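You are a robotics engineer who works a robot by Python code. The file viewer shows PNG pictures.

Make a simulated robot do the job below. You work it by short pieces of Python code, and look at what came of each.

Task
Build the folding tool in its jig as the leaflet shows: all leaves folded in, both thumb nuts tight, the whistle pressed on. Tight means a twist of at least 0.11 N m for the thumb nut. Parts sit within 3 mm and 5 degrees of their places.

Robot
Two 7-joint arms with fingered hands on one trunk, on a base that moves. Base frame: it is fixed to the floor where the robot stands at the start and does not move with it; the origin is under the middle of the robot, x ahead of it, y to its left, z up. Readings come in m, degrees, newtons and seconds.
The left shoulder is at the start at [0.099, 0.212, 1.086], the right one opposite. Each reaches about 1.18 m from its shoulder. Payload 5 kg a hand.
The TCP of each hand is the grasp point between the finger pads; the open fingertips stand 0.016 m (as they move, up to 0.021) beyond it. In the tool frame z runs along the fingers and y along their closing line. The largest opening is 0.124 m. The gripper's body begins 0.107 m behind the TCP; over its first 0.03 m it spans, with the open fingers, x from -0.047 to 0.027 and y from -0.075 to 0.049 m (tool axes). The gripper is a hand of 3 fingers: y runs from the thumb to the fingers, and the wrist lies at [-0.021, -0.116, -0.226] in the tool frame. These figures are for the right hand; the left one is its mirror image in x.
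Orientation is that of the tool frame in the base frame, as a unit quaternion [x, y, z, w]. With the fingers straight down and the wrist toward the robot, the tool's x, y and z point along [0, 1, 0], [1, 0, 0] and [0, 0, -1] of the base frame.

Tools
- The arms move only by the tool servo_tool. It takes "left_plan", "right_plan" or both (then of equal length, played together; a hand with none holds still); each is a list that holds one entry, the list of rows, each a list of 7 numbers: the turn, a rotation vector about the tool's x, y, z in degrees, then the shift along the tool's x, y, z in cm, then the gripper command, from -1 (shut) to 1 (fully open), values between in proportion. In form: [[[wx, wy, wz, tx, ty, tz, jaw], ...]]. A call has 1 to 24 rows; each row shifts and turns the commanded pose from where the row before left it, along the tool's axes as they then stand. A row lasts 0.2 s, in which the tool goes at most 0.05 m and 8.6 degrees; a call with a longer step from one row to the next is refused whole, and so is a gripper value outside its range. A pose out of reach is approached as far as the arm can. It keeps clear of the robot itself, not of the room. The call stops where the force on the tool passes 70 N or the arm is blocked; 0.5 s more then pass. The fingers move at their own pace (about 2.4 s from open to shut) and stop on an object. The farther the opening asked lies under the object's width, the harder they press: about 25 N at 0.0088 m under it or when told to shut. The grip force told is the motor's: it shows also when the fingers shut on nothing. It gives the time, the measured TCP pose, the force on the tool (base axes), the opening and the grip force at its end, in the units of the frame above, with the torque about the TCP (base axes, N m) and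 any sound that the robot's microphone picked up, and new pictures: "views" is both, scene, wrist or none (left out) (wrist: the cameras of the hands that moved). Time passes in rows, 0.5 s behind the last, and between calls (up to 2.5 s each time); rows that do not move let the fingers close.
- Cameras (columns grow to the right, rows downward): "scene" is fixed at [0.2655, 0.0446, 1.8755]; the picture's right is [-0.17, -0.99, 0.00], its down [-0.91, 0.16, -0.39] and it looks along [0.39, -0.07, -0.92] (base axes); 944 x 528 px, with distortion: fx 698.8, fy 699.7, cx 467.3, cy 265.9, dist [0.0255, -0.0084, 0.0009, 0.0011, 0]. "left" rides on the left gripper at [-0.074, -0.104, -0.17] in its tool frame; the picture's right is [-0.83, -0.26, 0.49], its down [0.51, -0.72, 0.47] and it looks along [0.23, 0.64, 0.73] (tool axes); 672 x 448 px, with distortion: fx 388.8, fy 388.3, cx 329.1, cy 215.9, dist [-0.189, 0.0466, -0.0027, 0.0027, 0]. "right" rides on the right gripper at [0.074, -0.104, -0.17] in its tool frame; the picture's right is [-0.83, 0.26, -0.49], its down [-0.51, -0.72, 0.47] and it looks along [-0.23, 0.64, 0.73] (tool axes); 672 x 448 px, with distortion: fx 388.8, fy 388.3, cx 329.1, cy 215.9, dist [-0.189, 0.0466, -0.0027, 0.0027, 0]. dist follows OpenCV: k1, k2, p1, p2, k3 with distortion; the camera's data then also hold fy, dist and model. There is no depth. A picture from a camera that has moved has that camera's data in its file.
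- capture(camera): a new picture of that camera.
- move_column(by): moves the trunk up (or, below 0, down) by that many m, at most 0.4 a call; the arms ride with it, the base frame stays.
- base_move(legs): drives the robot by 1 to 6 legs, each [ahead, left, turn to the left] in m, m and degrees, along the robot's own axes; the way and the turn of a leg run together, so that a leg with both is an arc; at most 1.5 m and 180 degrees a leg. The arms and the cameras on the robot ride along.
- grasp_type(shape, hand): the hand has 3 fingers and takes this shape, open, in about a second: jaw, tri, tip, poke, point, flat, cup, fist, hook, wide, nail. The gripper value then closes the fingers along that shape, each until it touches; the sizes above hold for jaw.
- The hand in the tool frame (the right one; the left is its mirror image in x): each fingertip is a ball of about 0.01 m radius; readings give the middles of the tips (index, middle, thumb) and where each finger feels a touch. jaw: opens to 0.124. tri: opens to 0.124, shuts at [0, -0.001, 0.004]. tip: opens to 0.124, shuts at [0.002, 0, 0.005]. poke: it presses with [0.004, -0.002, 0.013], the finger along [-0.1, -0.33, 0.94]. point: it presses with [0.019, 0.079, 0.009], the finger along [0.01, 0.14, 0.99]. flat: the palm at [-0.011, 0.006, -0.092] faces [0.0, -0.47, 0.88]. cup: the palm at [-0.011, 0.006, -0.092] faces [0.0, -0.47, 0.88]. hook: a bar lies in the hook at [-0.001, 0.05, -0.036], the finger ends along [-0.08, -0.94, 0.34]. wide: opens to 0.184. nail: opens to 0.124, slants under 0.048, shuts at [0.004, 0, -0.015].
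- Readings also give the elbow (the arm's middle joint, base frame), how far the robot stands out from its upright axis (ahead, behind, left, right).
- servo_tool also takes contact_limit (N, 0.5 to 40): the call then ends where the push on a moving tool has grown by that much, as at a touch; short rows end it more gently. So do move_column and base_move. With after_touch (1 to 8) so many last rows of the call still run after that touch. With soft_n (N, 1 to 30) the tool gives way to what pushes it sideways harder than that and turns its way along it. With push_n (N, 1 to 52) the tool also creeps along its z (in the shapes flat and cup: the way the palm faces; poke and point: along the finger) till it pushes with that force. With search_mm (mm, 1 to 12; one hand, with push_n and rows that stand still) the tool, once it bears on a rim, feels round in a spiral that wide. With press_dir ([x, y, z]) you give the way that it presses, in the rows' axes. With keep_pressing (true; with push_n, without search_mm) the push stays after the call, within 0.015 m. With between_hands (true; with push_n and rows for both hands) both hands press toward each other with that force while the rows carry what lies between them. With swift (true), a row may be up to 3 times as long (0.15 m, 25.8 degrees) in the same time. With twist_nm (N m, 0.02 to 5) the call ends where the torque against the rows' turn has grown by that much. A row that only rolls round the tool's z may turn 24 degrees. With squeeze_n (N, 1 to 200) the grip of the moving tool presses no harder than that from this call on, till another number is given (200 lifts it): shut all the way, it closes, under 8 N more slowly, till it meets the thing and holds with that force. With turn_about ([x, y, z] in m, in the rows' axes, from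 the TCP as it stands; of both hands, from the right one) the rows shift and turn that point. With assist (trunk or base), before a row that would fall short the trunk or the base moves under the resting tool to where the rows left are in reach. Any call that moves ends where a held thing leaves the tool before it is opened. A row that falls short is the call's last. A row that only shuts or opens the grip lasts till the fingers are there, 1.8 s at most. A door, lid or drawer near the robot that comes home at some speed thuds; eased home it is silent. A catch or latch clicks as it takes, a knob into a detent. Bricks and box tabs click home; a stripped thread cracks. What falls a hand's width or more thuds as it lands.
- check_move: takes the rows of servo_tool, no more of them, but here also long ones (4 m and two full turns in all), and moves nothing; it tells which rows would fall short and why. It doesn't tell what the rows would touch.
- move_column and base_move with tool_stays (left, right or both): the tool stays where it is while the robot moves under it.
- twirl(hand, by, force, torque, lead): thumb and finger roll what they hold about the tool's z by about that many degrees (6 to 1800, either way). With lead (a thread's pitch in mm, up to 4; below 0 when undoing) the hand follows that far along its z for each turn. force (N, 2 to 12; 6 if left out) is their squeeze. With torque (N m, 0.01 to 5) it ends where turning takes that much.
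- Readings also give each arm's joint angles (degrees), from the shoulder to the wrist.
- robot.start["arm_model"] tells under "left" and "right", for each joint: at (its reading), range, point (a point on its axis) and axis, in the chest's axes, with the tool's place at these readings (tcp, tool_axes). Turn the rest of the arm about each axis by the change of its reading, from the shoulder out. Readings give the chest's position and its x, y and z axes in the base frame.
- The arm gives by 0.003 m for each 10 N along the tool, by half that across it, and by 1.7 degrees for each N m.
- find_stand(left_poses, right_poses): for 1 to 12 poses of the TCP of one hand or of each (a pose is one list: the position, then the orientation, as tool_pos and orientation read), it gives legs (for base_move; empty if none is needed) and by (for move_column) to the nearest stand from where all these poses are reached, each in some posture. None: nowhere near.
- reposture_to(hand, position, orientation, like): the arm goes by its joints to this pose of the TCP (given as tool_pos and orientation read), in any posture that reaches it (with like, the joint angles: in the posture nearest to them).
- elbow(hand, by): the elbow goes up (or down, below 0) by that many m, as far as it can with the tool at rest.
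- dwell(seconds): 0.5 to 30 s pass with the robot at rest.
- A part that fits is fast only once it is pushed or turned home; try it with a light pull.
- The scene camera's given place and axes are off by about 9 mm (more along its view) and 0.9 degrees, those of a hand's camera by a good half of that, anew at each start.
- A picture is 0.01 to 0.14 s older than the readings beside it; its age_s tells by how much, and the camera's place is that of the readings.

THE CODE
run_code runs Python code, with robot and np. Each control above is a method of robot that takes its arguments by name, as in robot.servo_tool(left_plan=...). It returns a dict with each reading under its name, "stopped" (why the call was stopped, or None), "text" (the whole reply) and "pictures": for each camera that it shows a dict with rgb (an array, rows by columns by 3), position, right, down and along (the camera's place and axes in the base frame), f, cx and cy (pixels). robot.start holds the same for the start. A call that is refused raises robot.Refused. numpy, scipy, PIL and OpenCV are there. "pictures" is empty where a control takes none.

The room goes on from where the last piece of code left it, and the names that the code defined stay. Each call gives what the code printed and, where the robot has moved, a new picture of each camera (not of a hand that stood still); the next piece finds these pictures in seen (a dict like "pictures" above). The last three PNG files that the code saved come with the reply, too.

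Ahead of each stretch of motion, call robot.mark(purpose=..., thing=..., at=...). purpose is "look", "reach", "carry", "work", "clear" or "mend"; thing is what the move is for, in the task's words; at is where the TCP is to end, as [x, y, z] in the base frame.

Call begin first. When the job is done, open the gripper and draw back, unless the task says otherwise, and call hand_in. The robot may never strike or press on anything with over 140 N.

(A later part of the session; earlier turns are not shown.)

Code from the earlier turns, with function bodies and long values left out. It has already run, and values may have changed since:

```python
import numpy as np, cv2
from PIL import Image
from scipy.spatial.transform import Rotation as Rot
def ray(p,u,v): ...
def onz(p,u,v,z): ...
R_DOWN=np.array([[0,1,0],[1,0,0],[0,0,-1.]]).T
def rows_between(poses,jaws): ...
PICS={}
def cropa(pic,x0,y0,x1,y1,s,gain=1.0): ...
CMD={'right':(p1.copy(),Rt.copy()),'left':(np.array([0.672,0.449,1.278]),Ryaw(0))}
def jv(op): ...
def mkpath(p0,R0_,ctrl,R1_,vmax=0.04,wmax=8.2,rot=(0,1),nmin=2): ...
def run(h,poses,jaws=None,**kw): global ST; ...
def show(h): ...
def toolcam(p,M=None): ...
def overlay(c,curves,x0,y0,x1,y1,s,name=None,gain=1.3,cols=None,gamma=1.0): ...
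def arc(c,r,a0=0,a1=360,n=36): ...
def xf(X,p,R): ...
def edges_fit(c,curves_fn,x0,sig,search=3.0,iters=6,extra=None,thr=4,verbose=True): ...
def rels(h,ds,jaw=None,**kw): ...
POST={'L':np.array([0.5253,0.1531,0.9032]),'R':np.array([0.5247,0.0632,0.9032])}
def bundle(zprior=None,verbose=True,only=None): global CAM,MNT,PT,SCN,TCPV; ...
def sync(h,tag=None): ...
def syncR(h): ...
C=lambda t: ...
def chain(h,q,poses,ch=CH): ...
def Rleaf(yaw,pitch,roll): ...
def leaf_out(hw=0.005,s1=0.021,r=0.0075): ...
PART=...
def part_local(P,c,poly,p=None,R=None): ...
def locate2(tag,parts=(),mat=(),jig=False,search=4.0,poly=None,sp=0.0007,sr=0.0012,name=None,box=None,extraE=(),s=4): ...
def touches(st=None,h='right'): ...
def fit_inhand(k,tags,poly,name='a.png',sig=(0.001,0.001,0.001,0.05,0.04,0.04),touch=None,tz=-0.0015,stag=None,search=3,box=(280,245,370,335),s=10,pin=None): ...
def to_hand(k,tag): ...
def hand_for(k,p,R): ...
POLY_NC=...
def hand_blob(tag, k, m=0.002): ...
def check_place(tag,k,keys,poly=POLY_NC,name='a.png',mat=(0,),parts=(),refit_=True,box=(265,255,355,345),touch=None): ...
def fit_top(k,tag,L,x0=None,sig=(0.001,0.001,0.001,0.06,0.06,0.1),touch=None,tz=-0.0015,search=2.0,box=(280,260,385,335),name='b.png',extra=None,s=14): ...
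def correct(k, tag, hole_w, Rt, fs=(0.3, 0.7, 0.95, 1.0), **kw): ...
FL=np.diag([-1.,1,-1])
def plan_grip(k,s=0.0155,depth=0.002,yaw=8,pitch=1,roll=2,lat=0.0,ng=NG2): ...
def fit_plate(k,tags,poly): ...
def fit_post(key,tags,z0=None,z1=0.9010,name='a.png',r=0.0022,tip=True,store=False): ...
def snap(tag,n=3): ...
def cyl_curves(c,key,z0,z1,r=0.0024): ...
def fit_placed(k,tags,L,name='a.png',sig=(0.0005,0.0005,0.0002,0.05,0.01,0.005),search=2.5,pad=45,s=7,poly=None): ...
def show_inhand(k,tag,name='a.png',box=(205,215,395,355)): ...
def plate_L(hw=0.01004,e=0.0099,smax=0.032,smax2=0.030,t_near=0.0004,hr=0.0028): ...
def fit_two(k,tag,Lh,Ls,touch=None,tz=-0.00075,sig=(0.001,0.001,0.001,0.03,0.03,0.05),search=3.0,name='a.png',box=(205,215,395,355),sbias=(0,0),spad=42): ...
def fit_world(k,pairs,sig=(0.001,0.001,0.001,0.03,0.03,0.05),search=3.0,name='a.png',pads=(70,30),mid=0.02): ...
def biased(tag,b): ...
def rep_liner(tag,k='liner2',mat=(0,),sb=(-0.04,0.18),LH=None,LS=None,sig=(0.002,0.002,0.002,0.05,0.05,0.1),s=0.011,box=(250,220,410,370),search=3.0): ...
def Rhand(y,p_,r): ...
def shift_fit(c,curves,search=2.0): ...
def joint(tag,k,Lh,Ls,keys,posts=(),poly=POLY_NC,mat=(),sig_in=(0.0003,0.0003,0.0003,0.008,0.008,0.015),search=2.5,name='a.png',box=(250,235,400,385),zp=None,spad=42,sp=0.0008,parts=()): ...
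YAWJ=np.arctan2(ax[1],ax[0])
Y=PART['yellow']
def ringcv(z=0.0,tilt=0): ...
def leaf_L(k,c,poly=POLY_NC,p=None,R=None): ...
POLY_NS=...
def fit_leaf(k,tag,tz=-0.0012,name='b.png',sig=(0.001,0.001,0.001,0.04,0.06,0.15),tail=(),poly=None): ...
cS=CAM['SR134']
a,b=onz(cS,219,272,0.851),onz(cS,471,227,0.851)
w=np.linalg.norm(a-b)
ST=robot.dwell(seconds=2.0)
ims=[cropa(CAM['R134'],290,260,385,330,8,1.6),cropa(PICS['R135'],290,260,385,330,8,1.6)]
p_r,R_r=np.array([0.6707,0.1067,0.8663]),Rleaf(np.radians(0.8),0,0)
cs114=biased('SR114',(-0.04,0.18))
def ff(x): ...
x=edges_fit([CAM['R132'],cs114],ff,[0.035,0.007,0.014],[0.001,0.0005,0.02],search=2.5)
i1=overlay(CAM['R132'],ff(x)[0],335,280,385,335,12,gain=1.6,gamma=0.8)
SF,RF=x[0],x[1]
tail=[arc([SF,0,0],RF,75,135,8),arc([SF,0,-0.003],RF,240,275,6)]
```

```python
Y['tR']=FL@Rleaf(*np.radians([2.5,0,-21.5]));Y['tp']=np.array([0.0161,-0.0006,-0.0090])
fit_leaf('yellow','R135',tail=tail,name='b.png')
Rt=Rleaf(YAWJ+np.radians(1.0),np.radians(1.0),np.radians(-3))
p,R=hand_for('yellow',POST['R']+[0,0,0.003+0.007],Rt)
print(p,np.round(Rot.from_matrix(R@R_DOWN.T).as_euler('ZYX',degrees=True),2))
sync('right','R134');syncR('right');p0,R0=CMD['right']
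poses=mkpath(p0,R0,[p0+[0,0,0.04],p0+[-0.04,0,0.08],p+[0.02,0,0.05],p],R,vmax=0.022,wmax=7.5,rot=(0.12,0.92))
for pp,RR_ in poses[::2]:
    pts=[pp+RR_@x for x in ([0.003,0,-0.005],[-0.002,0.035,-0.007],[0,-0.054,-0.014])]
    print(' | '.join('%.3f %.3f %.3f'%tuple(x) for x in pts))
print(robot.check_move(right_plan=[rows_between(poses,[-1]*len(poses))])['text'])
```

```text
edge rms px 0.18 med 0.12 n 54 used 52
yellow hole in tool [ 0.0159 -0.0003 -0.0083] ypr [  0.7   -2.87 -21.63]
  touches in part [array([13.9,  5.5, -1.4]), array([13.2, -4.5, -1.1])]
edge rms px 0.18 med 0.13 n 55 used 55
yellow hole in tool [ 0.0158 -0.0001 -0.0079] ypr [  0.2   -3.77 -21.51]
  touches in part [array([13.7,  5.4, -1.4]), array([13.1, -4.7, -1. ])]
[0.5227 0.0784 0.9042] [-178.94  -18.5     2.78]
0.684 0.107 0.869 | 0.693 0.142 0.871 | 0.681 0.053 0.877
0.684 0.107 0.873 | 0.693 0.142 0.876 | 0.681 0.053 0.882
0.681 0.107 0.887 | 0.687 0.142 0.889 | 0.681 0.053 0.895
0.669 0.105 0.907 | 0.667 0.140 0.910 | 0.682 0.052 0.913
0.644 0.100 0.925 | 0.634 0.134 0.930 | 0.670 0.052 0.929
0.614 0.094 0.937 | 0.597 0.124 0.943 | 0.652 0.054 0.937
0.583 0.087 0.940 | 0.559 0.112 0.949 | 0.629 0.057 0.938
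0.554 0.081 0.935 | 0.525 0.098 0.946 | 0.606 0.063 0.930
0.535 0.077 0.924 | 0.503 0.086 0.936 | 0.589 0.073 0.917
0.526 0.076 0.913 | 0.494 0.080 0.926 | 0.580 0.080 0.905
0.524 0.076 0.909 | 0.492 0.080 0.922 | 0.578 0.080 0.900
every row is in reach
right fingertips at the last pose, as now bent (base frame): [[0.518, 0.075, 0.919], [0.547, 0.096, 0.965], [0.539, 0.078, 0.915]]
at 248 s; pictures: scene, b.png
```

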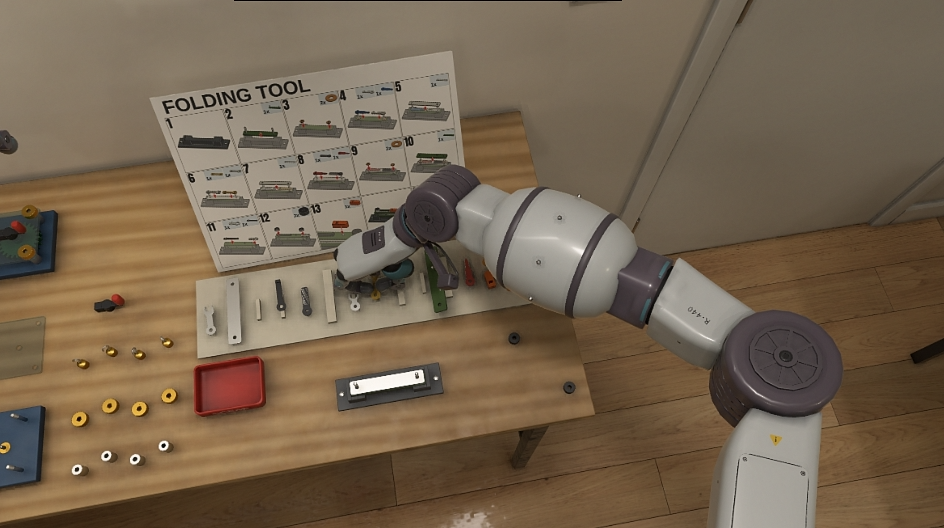

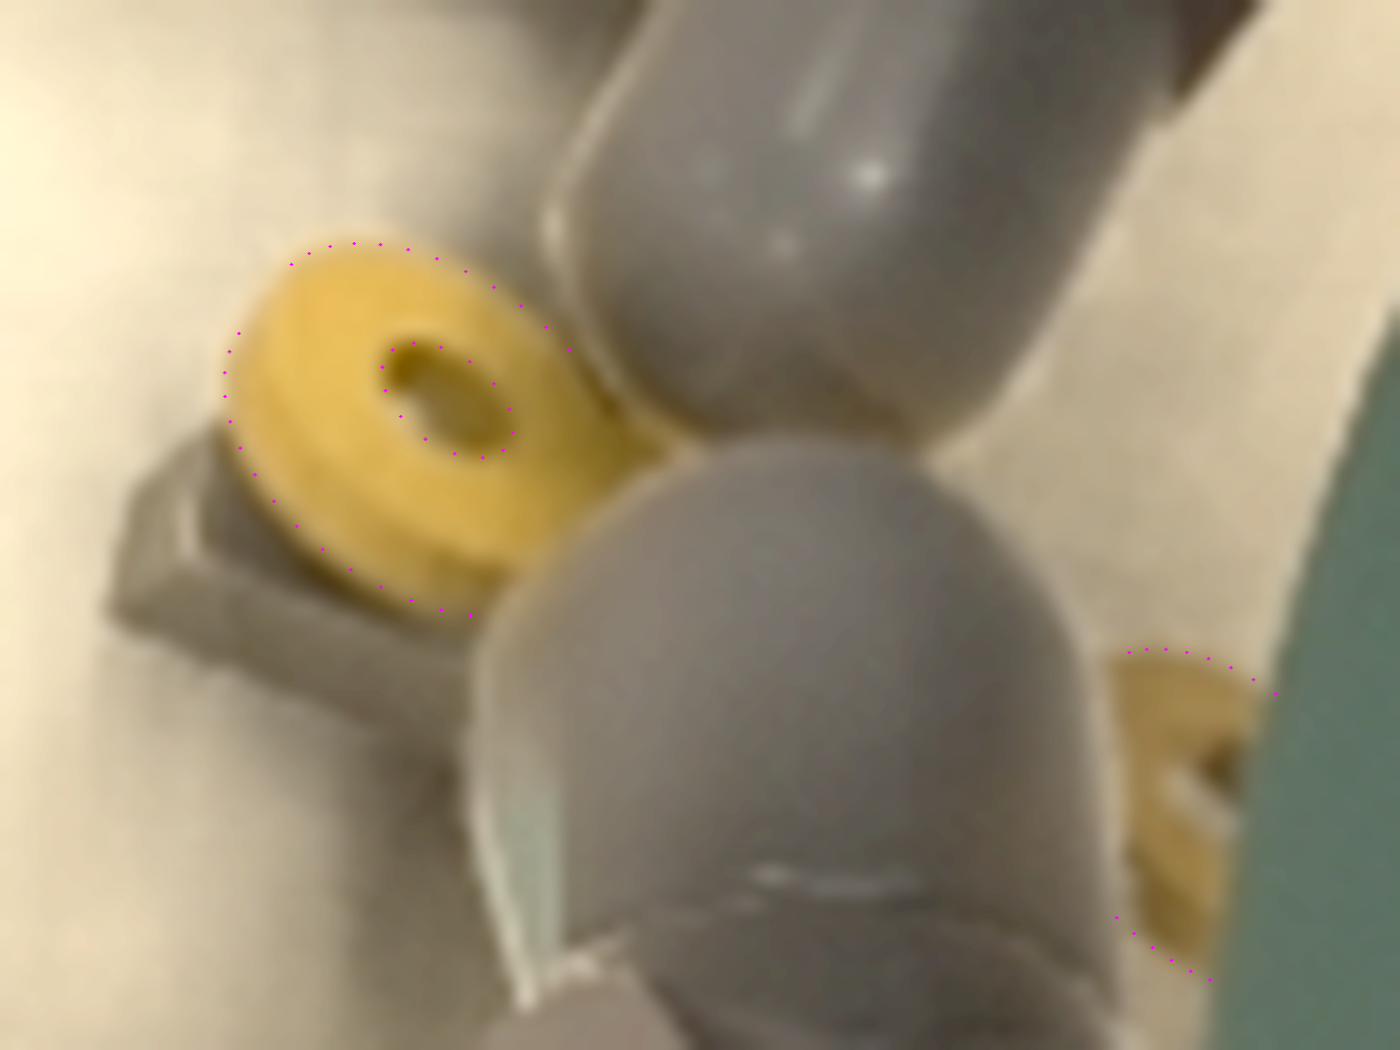

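```python
robot.mark(purpose='carry',thing='yellow ring spanner',at=[float(x) for x in p])
run('right',poses)
show('right');print(touches());snap('R136')
def leaf_Lh(k,tag,tail=(),poly=None):
    P=PART[k];return part_local(P,toolcam(PICS[tag]),poly or POLY_NS,P['tp'],P['tR'])+[arc([0,0,0],0.0027,0,360,14)]+list(tail)
Y['out']=leaf_out(0.004,0.028)+[arc([SF,0,0],RF,-140,140,24)]
LY=[X for X in leaf_Lh('yellow','R136') if X[:,0].max()<0.012]+tail
out=joint('R136','yellow',LY,None,'R',posts='R',sig_in=(0.0002,0.0002,0.0002,0.01,0.01,0.02),parts=('liner2',),spad=25,box=(265,250,385,370))
```

```text
t 252.5 right [0.522  0.0793 0.9024] -cmd mm [-0.7  0.9 -1.8] ypr [-179.06  -18.59    2.8 ] F [0.5, -0.2, -1.1] T [0.0, 0.02, -0.01] open 0.0005 grip 5.2
   q [119.2, 19.3, -99.3, 74.9, 135.9, -113.3, -118.9] elbow [0.4284, -0.2236, 1.1557] tips [[0.0061, 0.0092, -0.0137], [-0.012, -0.0024, -0.0693], [0.0032, -0.0126, -0.0163]]
    ['right_touch: [[0.0025, 0.0039, -0.006], -, [0.0038, -0.0039, -0.0095]]', "right joints allow a turn about the tool's z of: [310.0, -50.0]"]
[array([ 0.0025,  0.0039, -0.006 ]), None, array([ 0.0038, -0.0039, -0.0095])]
edge rms px 0.22 med 0.09 n 155 used 143
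R136 tcp [0.5206 0.0806 0.9013] d [-1.37  1.32 -1.11  0.07 -0.01  0.08]
edge rms px 0.22 med 0.14 n 242 used 224
tcp [0.5208 0.0807 0.9015] -read [-1.22  1.4  -0.95] in hand [ 0.0162 -0.0004 -0.0076] [ -0.5   -3.12 -19.6 ]
part [0.5241 0.0649 0.9093] [90.49 -0.16 -1.02]
R post - hole bottom mm [ 1.64 -1.8  -3.89]
at 253 s; pictures: scene, right, a.png
```

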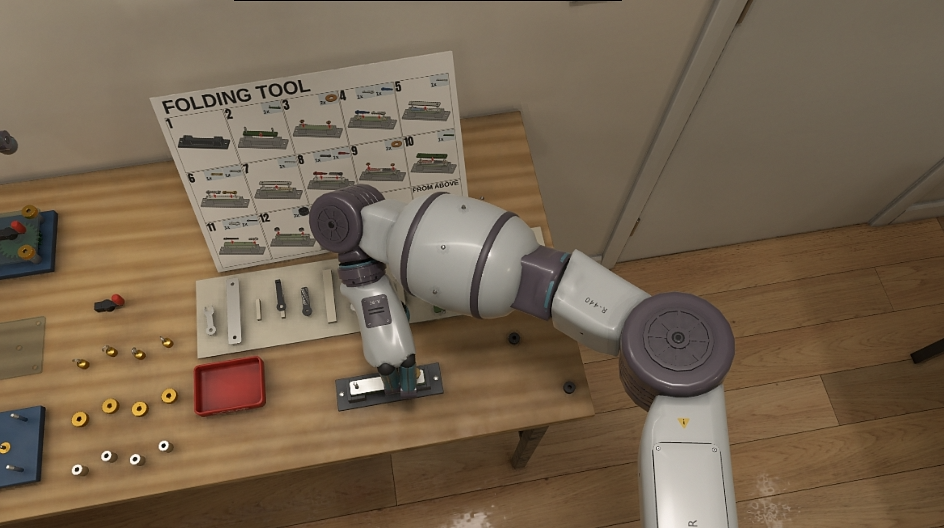

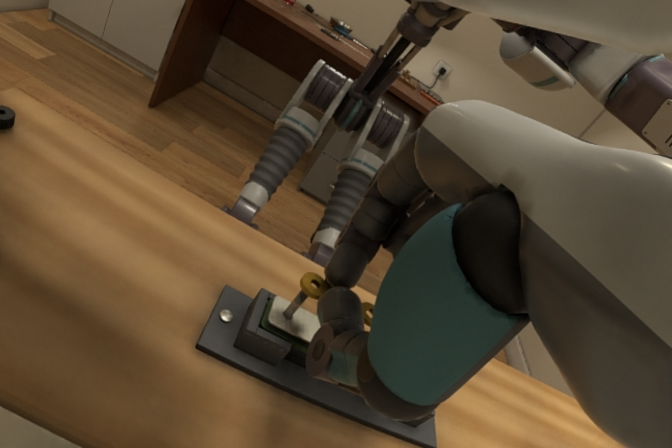

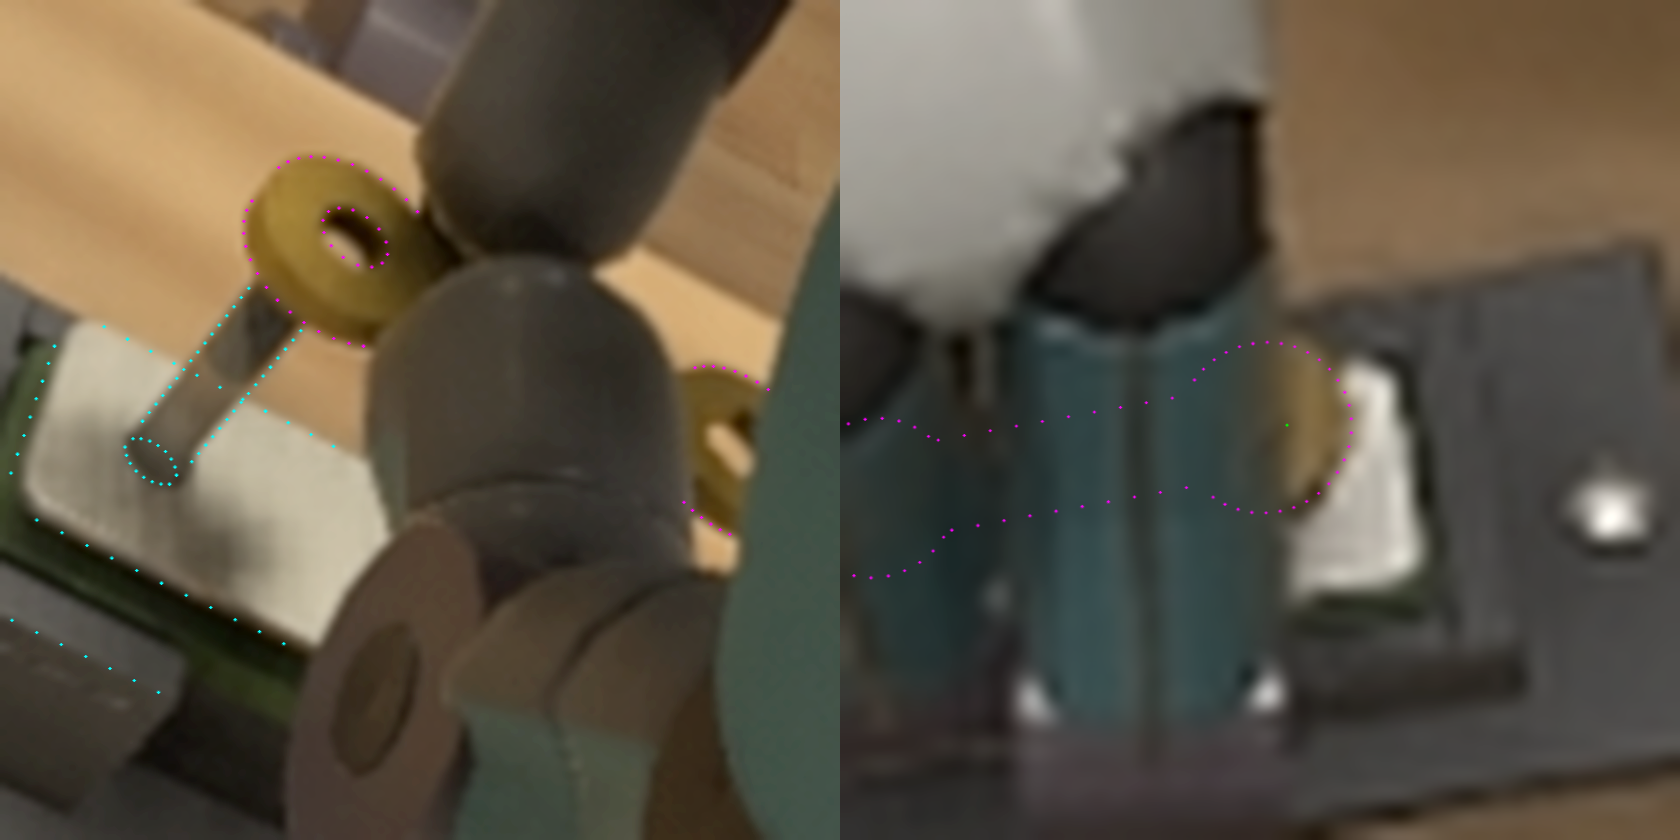

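```python
PART['liner2']['holes_']=PART['liner2']['holes'];PART['liner2']['holes']=[]
LYs=[arc([0,0,0],0.0075,125,245,16)]
out=joint('R136','yellow',LY,LYs,'R',posts='R',sig_in=(0.0005,0.0005,0.0005,0.01,0.01,0.02),parts=('liner2',),spad=16,box=(265,250,385,370),sp=0.001)
```

```text
edge rms px 0.23 med 0.09 n 139 used 134
R136 tcp [0.5206 0.0806 0.9012] d [-1.43  1.33 -1.21  0.07 -0.    0.08]
edge rms px 0.22 med 0.13 n 240 used 226
tcp [0.5208 0.0807 0.9015] -read [-1.22  1.4  -0.95] in hand [ 0.0164 -0.0006 -0.0079] [ -0.48  -3.01 -19.25]
part [0.5244 0.0648 0.9095] [90.55 -0.07 -0.67]
R post - hole bottom mm [ 1.4  -1.63 -4.08]
at 253 s; pictures: a.png
```

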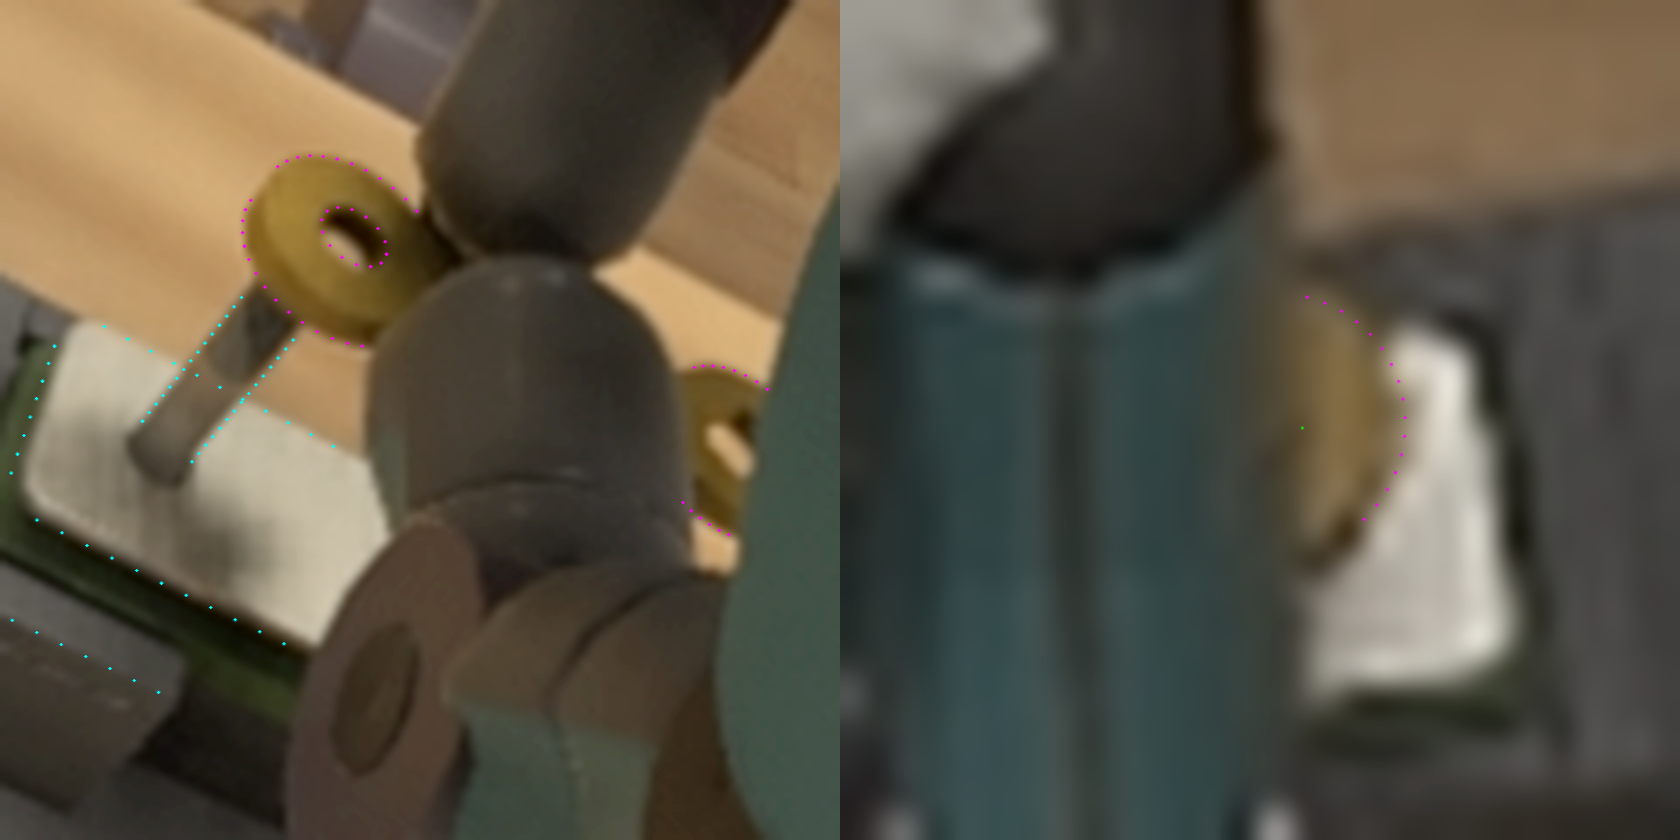

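```python
Rt=Rleaf(YAWJ+np.radians(0.8),np.radians(1.2),np.radians(-1.5))
h0=Y['p'];tgt=POST['R']+[0,0,0.003+0.0018];tgt[:2]=h0[:2]+(tgt[:2]-h0[:2])*0.85
correct('yellow','R136',tgt,Rt)
show('right');snap('R137')
out=joint('R137','yellow',LY,LYs,'R',posts='R',sig_in=(0.0005,0.0005,0.0005,0.01,0.01,0.02),parts=('liner2',),spad=16,box=(265,250,385,370),sp=0.001)
```

```text
t 253.4 right [0.5244 0.0787 0.8989] -cmd mm [ 2.3 -0.8 -0.5] ypr [-178.95  -17.5     1.72] F [0.2, 0.1, 0.0] T [-0.04, 0.01, -0.02] open 0.0005 grip 4.9
   q [119.1, 19.9, -98.9, 75.5, 135.1, -112.6, -119.6] elbow [0.4277, -0.2288, 1.1504] tips [[0.0061, 0.0092, -0.0137], [-0.012, -0.0024, -0.0693], [0.0032, -0.0126, -0.0163]]
    ['right_touch: [[0.0038, 0.0041, -0.0055], -, [0.0039, -0.0036, -0.0091]]', "right joints allow a turn about the tool's z of: [310.0, -50.0]"]
edge rms px 0.22 med 0.12 n 142 used 134
R137 tcp [0.5225 0.0792 0.8996] d [-1.86  0.53  0.72  0.1   0.01  0.17]
edge rms px 0.20 med 0.11 n 237 used 213
tcp [0.523  0.0793 0.9003] -read [-1.37  0.58  1.38] in hand [ 0.0164 -0.0007 -0.008 ] [ -0.4   -2.87 -19.18]
part [0.5266 0.0632 0.9082] [90.56 -1.02 -1.67]
R post - hole bottom mm [-0.9  -0.08 -2.81]
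at 253 s; pictures: scene, a.png
```

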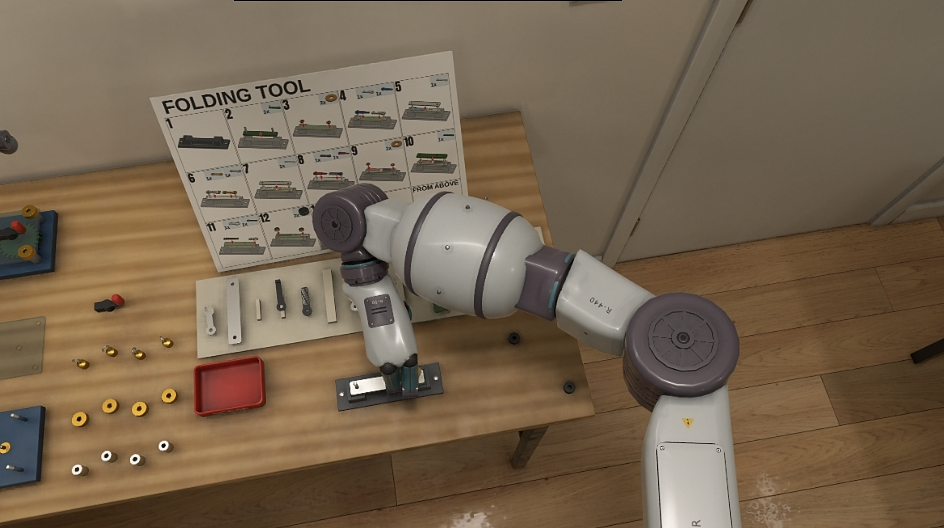

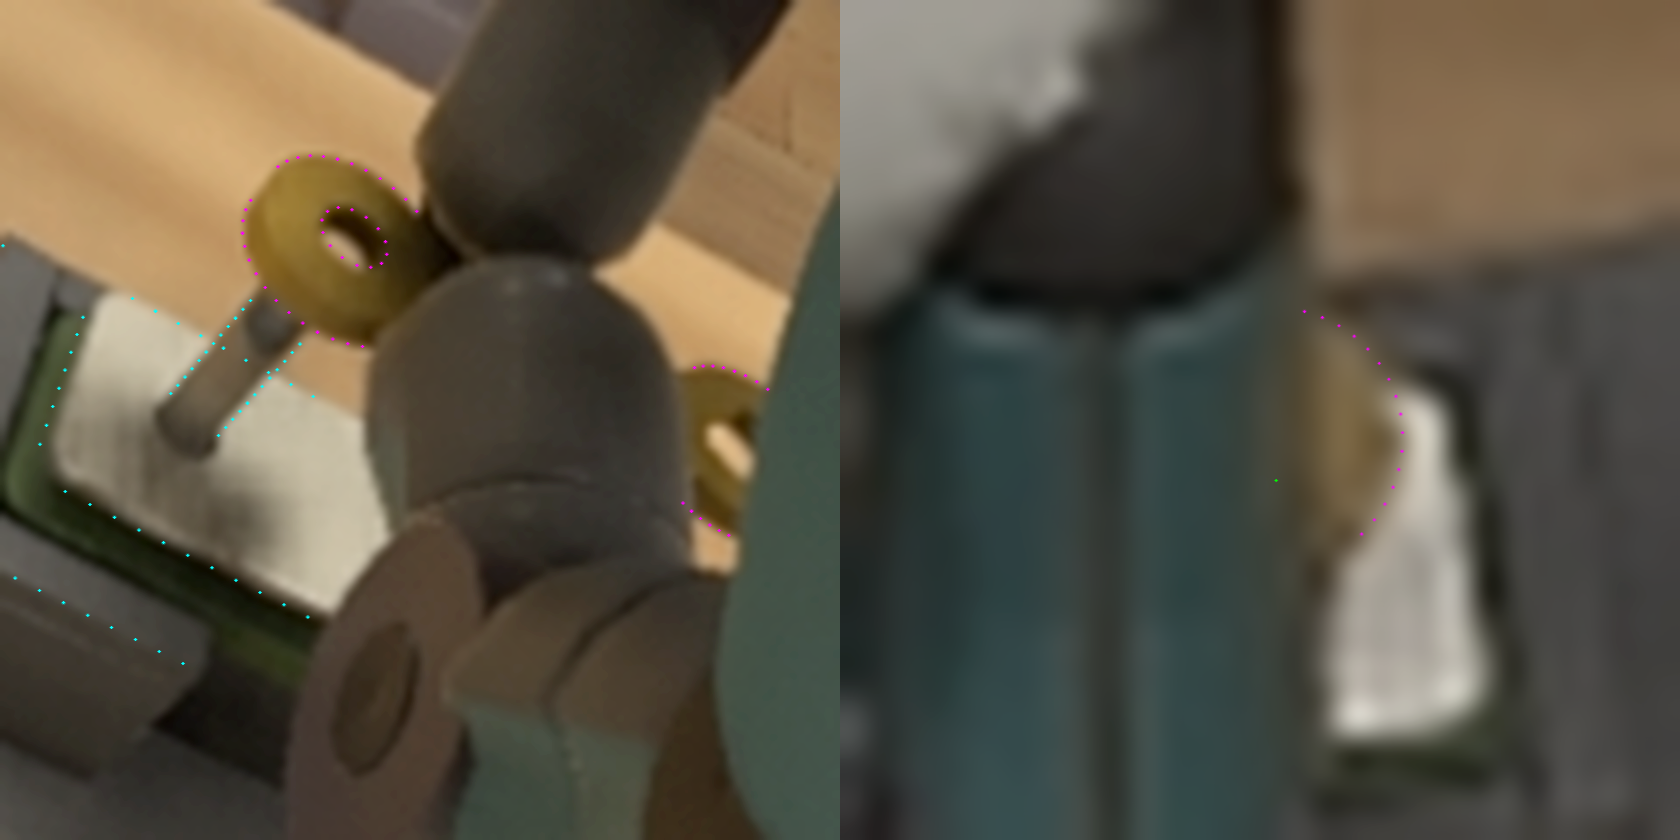

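```python
CMD['right']=tuple(x.copy() for x in TCPV['R137'])
e=np.array([-0.0006,0,0])
rels('right',[e*0.6+[0,0,-0.0006],e+[0,0,-0.0014],e+[0,0,-0.002]])
show('right');snap('R138')
out=joint('R138','yellow',LY,LYs,'R',posts='R',sig_in=(0.0005,0.0005,0.0005,0.01,0.01,0.02),parts=('liner2',),spad=16,box=(265,250,385,370),sp=0.001)
```

```text
t 254.1 right [0.5226 0.0785 0.8996] -cmd mm [ 0.2 -0.8  1.3] ypr [-178.87  -17.51    1.71] F [-0.2, 0.6, 0.0] T [-0.01, -0.01, 0.0] open 0.0005 grip 4.8
   q [118.9, 19.9, -98.8, 75.7, 135.1, -112.5, -119.5] elbow [0.4276, -0.2307, 1.1566] tips [[0.0061, 0.0092, -0.0137], [-0.012, -0.0024, -0.0693], [0.0032, -0.0126, -0.0163]]
    ['right_touch: [[0.0028, 0.0044, -0.0067], -, [0.0035, -0.0037, -0.009]]', "right joints allow a turn about the tool's z of: [310.0, -50.0]"]
edge rms px 0.22 med 0.09 n 139 used 132
R138 tcp [0.5216 0.0794 0.8985] d [-1.    0.89 -1.05  0.09  0.    0.13]
edge rms px 0.21 med 0.14 n 234 used 210
tcp [0.5219 0.0794 0.899 ] -read [-0.65  0.95 -0.59] in hand [ 0.0165 -0.0008 -0.0082] [ -0.31  -2.73 -19.17]
part [0.5257 0.0633 0.9071] [90.71 -0.92 -1.65]
R post - hole bottom mm [-0.01 -0.18 -1.69]
at 254 s; pictures: scene, a.png
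```

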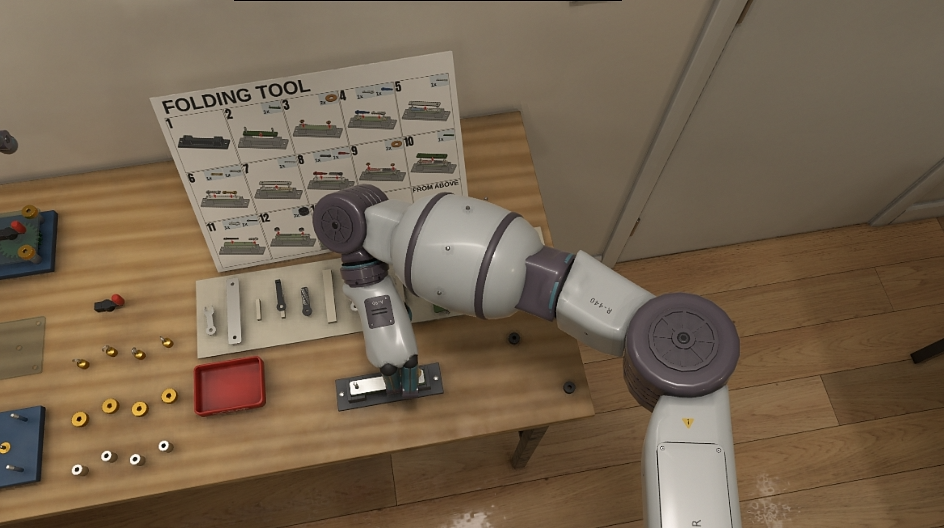

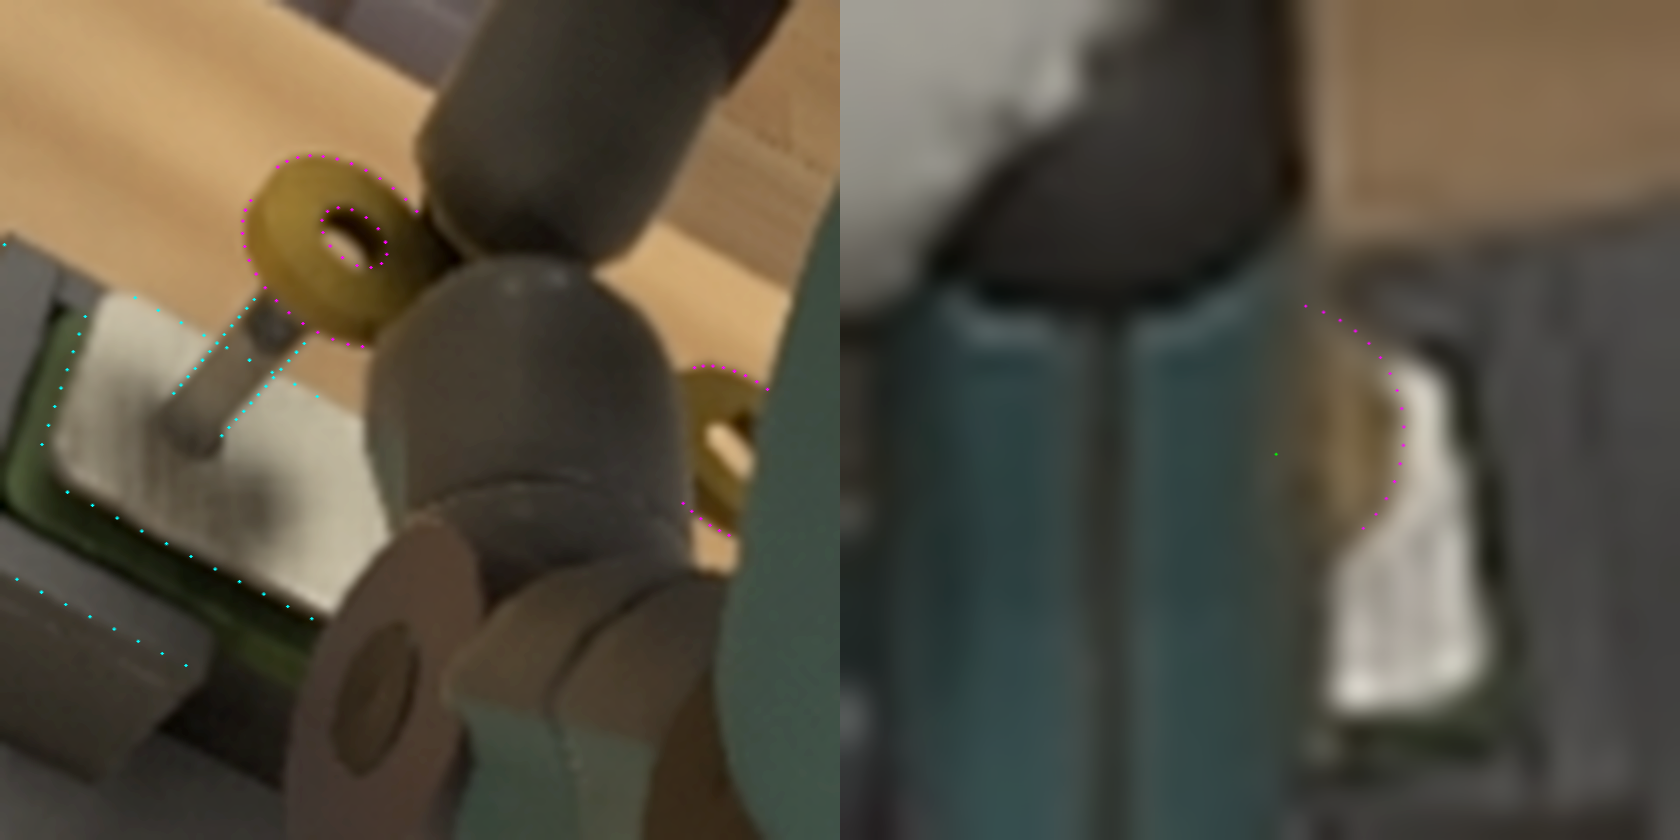

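```python
CMD['right']=tuple(x.copy() for x in TCPV['R138'])
e=np.array([-0.0001,0,0])
rels('right',[e+[0,0,-z] for z in (0.0008,0.0017,0.0026,0.0035,0.0045,0.0056,0.0066)],contact_limit=2.0)
show('right');snap('R139')
LY2=[X for X in LY if np.linalg.norm(X[:,:2],axis=1).min()>0.004]
out=joint('R139','yellow',LY2,LYs,'R',posts='R',sig_in=(0.0005,0.0005,0.0005,0.02,0.04,0.04),parts=('liner2',),spad=16,box=(265,250,385,370),sp=0.001)
```

```text
t 256.0 right [0.5237 0.0782 0.8931] -cmd mm [ 1.9 -1.2  0.7] ypr [-178.95  -17.5     1.72] F [-0.2, -0.3, 0.1] T [-0.01, 0.0, -0.02] open 0.0005 grip 4.4
   q [118.4, 19.9, -98.8, 75.4, 134.5, -112.4, -119.8] elbow [0.4247, -0.2289, 1.1511] tips [[0.0061, 0.0092, -0.0137], [-0.012, -0.0024, -0.0693], [0.0032, -0.0126, -0.0163]]
    ['right_touch: [[0.004, 0.0036, -0.0055], -, [0.0031, -0.0043, -0.0092]]', "right joints allow a turn about the tool's z of: [310.0, -50.0]"]
edge rms px 0.18 med 0.11 n 113 used 111
R139 tcp [0.5226 0.0786 0.8928] d [-1.07  0.44 -0.3   0.1  -0.02  0.15]
edge rms px 0.21 med 0.11 n 182 used 173
tcp [0.5227 0.0786 0.8929] -read [-0.99  0.43 -0.19] in hand [ 0.0165 -0.0007 -0.0086] [ -0.74  -1.13 -18.86]
part [0.5265 0.0625 0.9014] [90.69  0.67 -1.41]
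R post - hole bottom mm [-0.73  0.69  4.01]
at 256 s; pictures: scene, right, a.png
```

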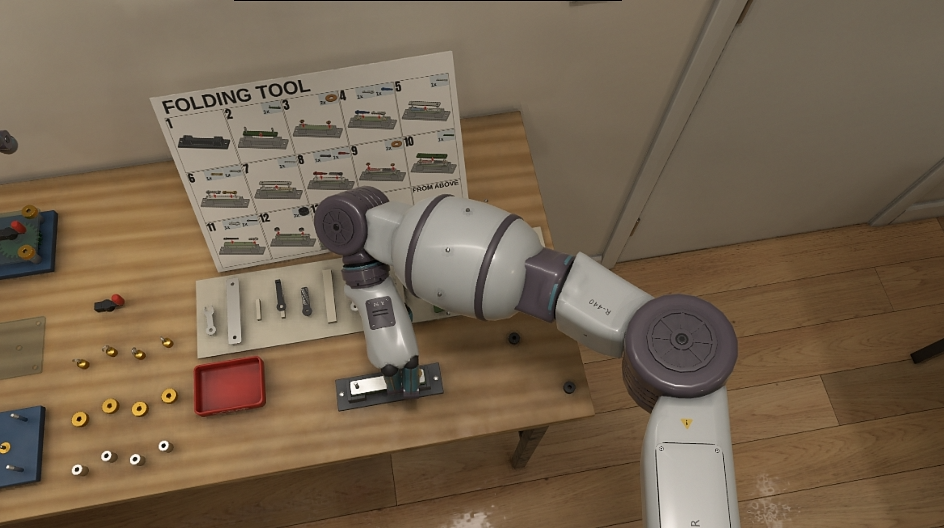

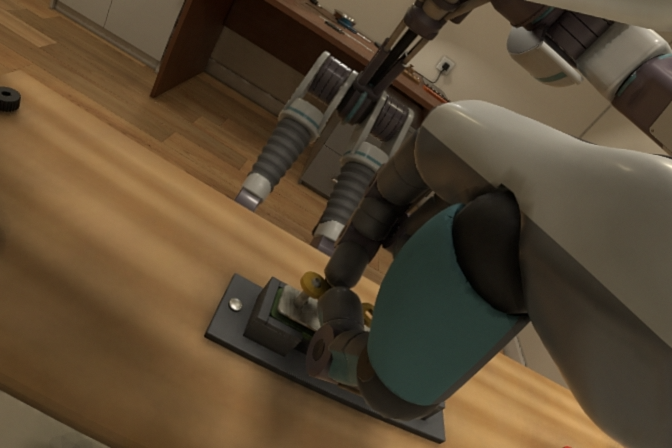

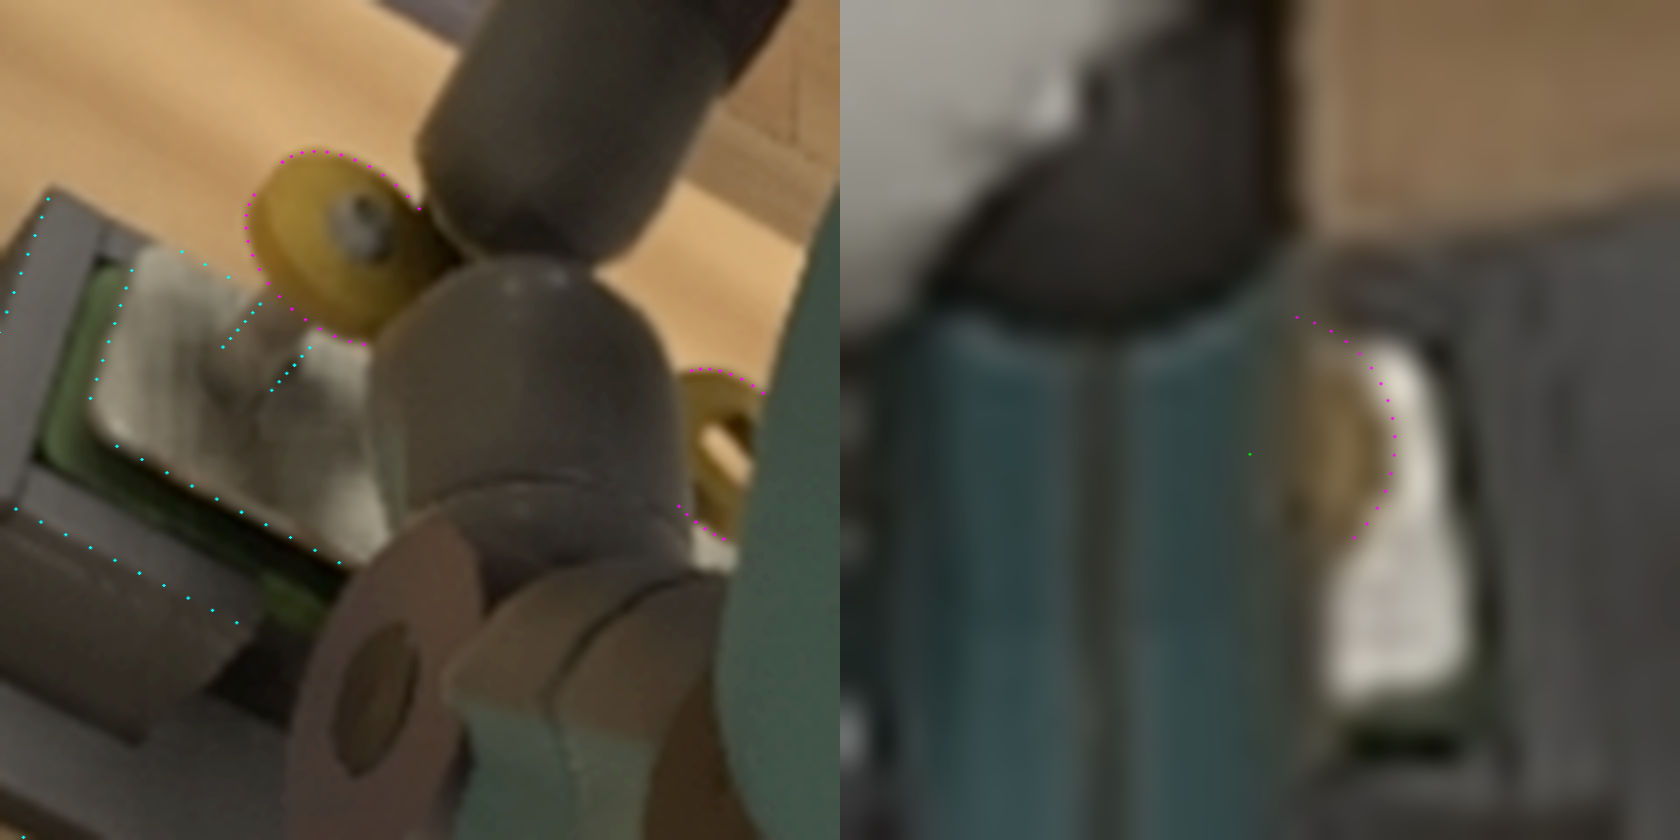

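```python
Rt=Rleaf(YAWJ+np.radians(0.8),np.radians(1.0),np.radians(-2))
correct('yellow','R139',[POST['R'][0]+0.0001,POST['R'][1],0.8817+0.003+0.0015],Rt,fs=(0.06,0.17,0.3,0.44,0.58,0.71,0.82,0.91,0.96,1.0),contact_limit=2.5)
show('right');snap('R140')
out=joint('R140','yellow',LY2,LYs,'R',sig_in=(0.0005,0.0005,0.0005,0.02,0.04,0.04),spad=16,box=(265,250,385,370),sp=0.001)
```

```text
!! stopped in row 10 (right hand): the force on the tool changed by as much as was asked; the commanded pose now lies on the row's line, as far along as the tool got []
t 258.5 right [0.5217 0.0804 0.8801] -cmd mm [-0.5  0.9  1.9] ypr [-178.28  -16.67   -0.01] F [0.0, 0.6, 1.0] T [-0.04, 0.02, 0.0] open 0.0005 grip 5.1
   q [118.2, 20.4, -99.3, 76.3, 133.9, -110.5, -121.5] elbow [0.4253, -0.2338, 1.1455] tips [[0.0061, 0.0092, -0.0137], [-0.012, -0.0024, -0.0693], [0.0033, -0.0118, -0.0158]]
    ['right_touch: [[0.0016, 0.0035, -0.0055], -, [0.0028, -0.0054, -0.0083]]', "right joints allow a turn about the tool's z of: [310.0, -50.0]", "stopped in row 10 (right hand): the force on the tool changed by as much as was asked; the commanded pose now lies on the row's line, as far along as the tool got"]
edge rms px 0.17 med 0.10 n 75 used 73
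R140 tcp [0.5213 0.0799 0.8793] d [-0.41 -0.54 -0.76  0.   -0.02  0.01]
edge rms px 0.17 med 0.10 n 132 used 122
tcp [0.5209 0.0799 0.8789] -read [-0.75 -0.48 -1.2 ] in hand [ 0.0168 -0.0007 -0.0082] [ -0.75  -2.14 -19.55]
part [0.5245 0.0632 0.8866] [90.41 -1.83 -2.91]
R post - hole bottom mm [ 1.19 -0.19 18.79]
at 260 s; pictures: scene, right, a.png
```

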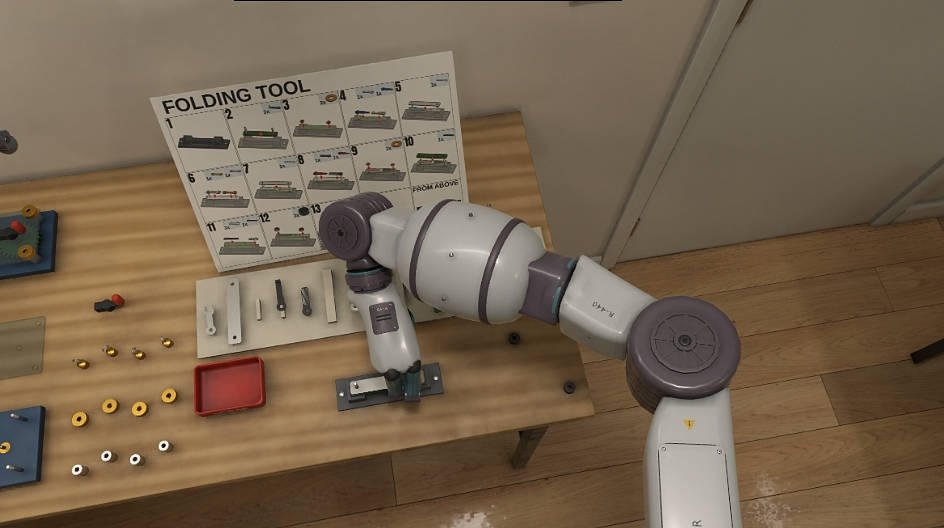

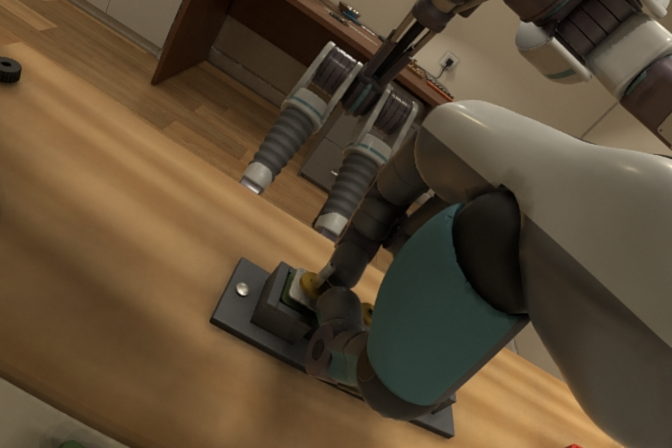

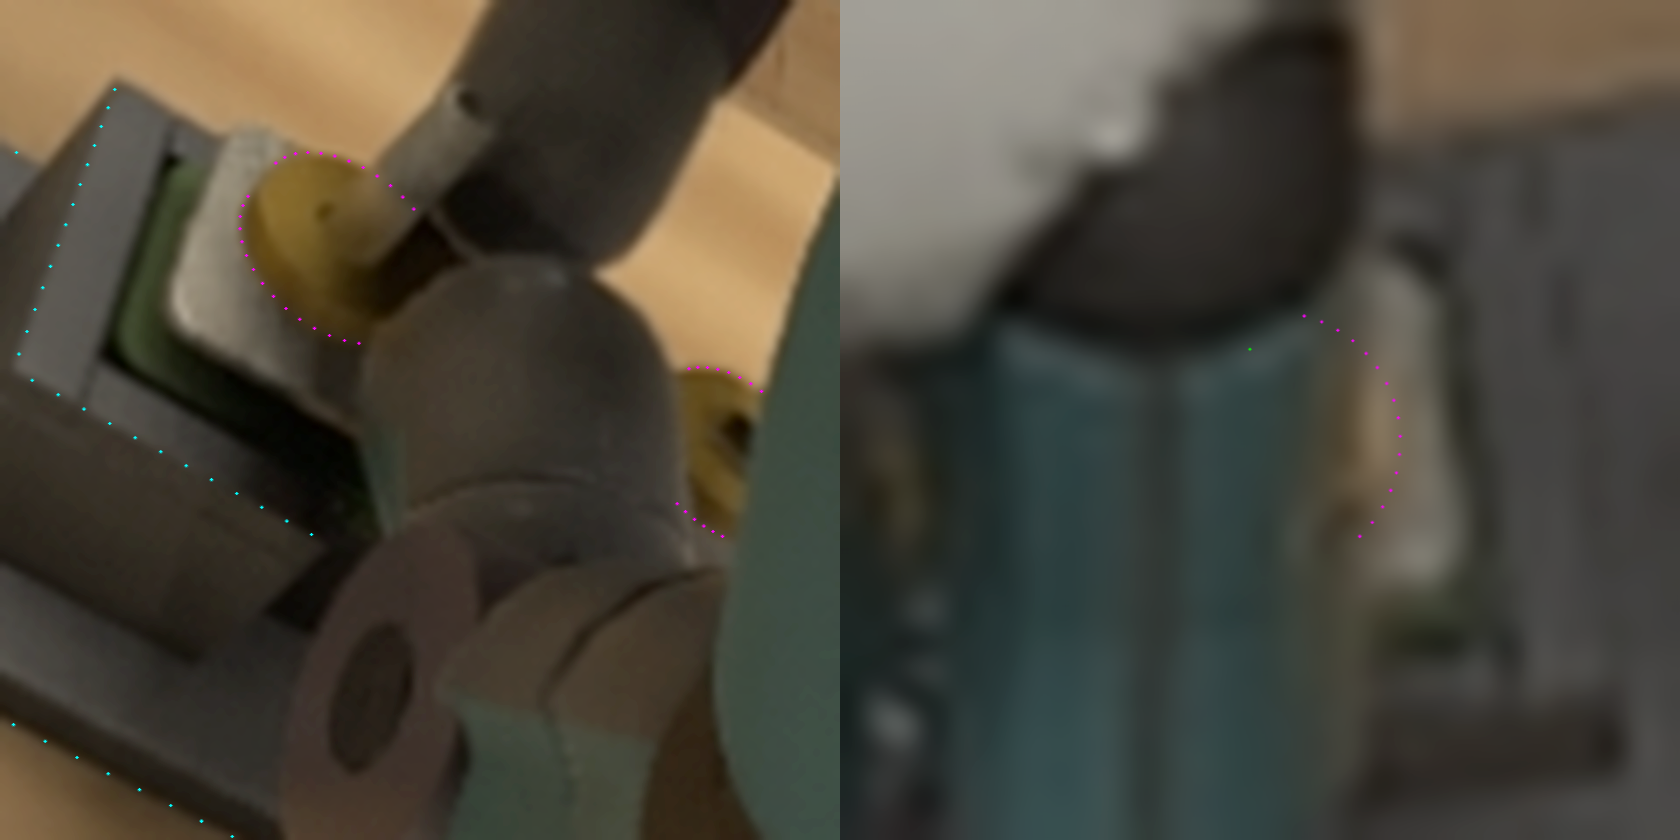

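```python
sync('right','R140');syncR('right');p0,R0=CMD['right']
robot.mark(purpose='clear',thing='yellow ring spanner',at=[float(x) for x in p0+[0,0,0.036]])
rels('right',[[0,0,0.0003],[0,0,0.0008],[0,0,0.0012],[0,0,0.004],[0,0,0.012],[0,0.001,0.024],[0.002,0.003,0.036]],jaw=jv(0.012))
show('right');snap('R141')
tp,tR,E=locate2('R141',(),mat=(),jig=True,poly=POLY_NC,search=4.5)
Y['p']=np.array([POST['R'][0],POST['R'][1],0.8847]);Y['R']=Rleaf(YAWJ,0,0)
c=CAM['R141'];LYp=part_local(Y,c,POLY_NC)
fit_world('yellow',[('R141',[X for X in LYp if np.linalg.norm(X[:,:2],axis=1).min()>0.004])],sig=(0.0003,0.0003,0.0005,0.06,0.01,0.005),search=2.5,pads=(50,20),mid=0.012)
```

```text
t 262.4 right [0.5243 0.0819 0.9153] -cmd mm [ 1.4 -1.   0.4] ypr [-178.28  -16.67   -0.01] F [0.1, 1.1, -0.4] T [0.02, -0.01, 0.01] open 0.0123 grip 0.1
   q [120.8, 20.7, -98.2, 77.1, 136.3, -112.0, -119.6] elbow [0.425, -0.2354, 1.1644] tips [[0.0051, 0.017, -0.014], [-0.0135, -0.0042, -0.0568], [0.0024, -0.0169, -0.0169]]
    ["right joints allow a turn about the tool's z of: [310.0, -50.0]"]
edge rms px 0.16 med 0.11 n 112 used 111
R141 tcp [0.5221 0.0824 0.9162] d [-2.21  0.53  0.91  0.04 -0.01  0.14]
edge rms px 0.25 med 0.26 n 47 used 45
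yellow [0.5255 0.0632 0.885 ] ypr [88.98  0.21 -0.19]
at 262 s; pictures: scene, right, a.png
```

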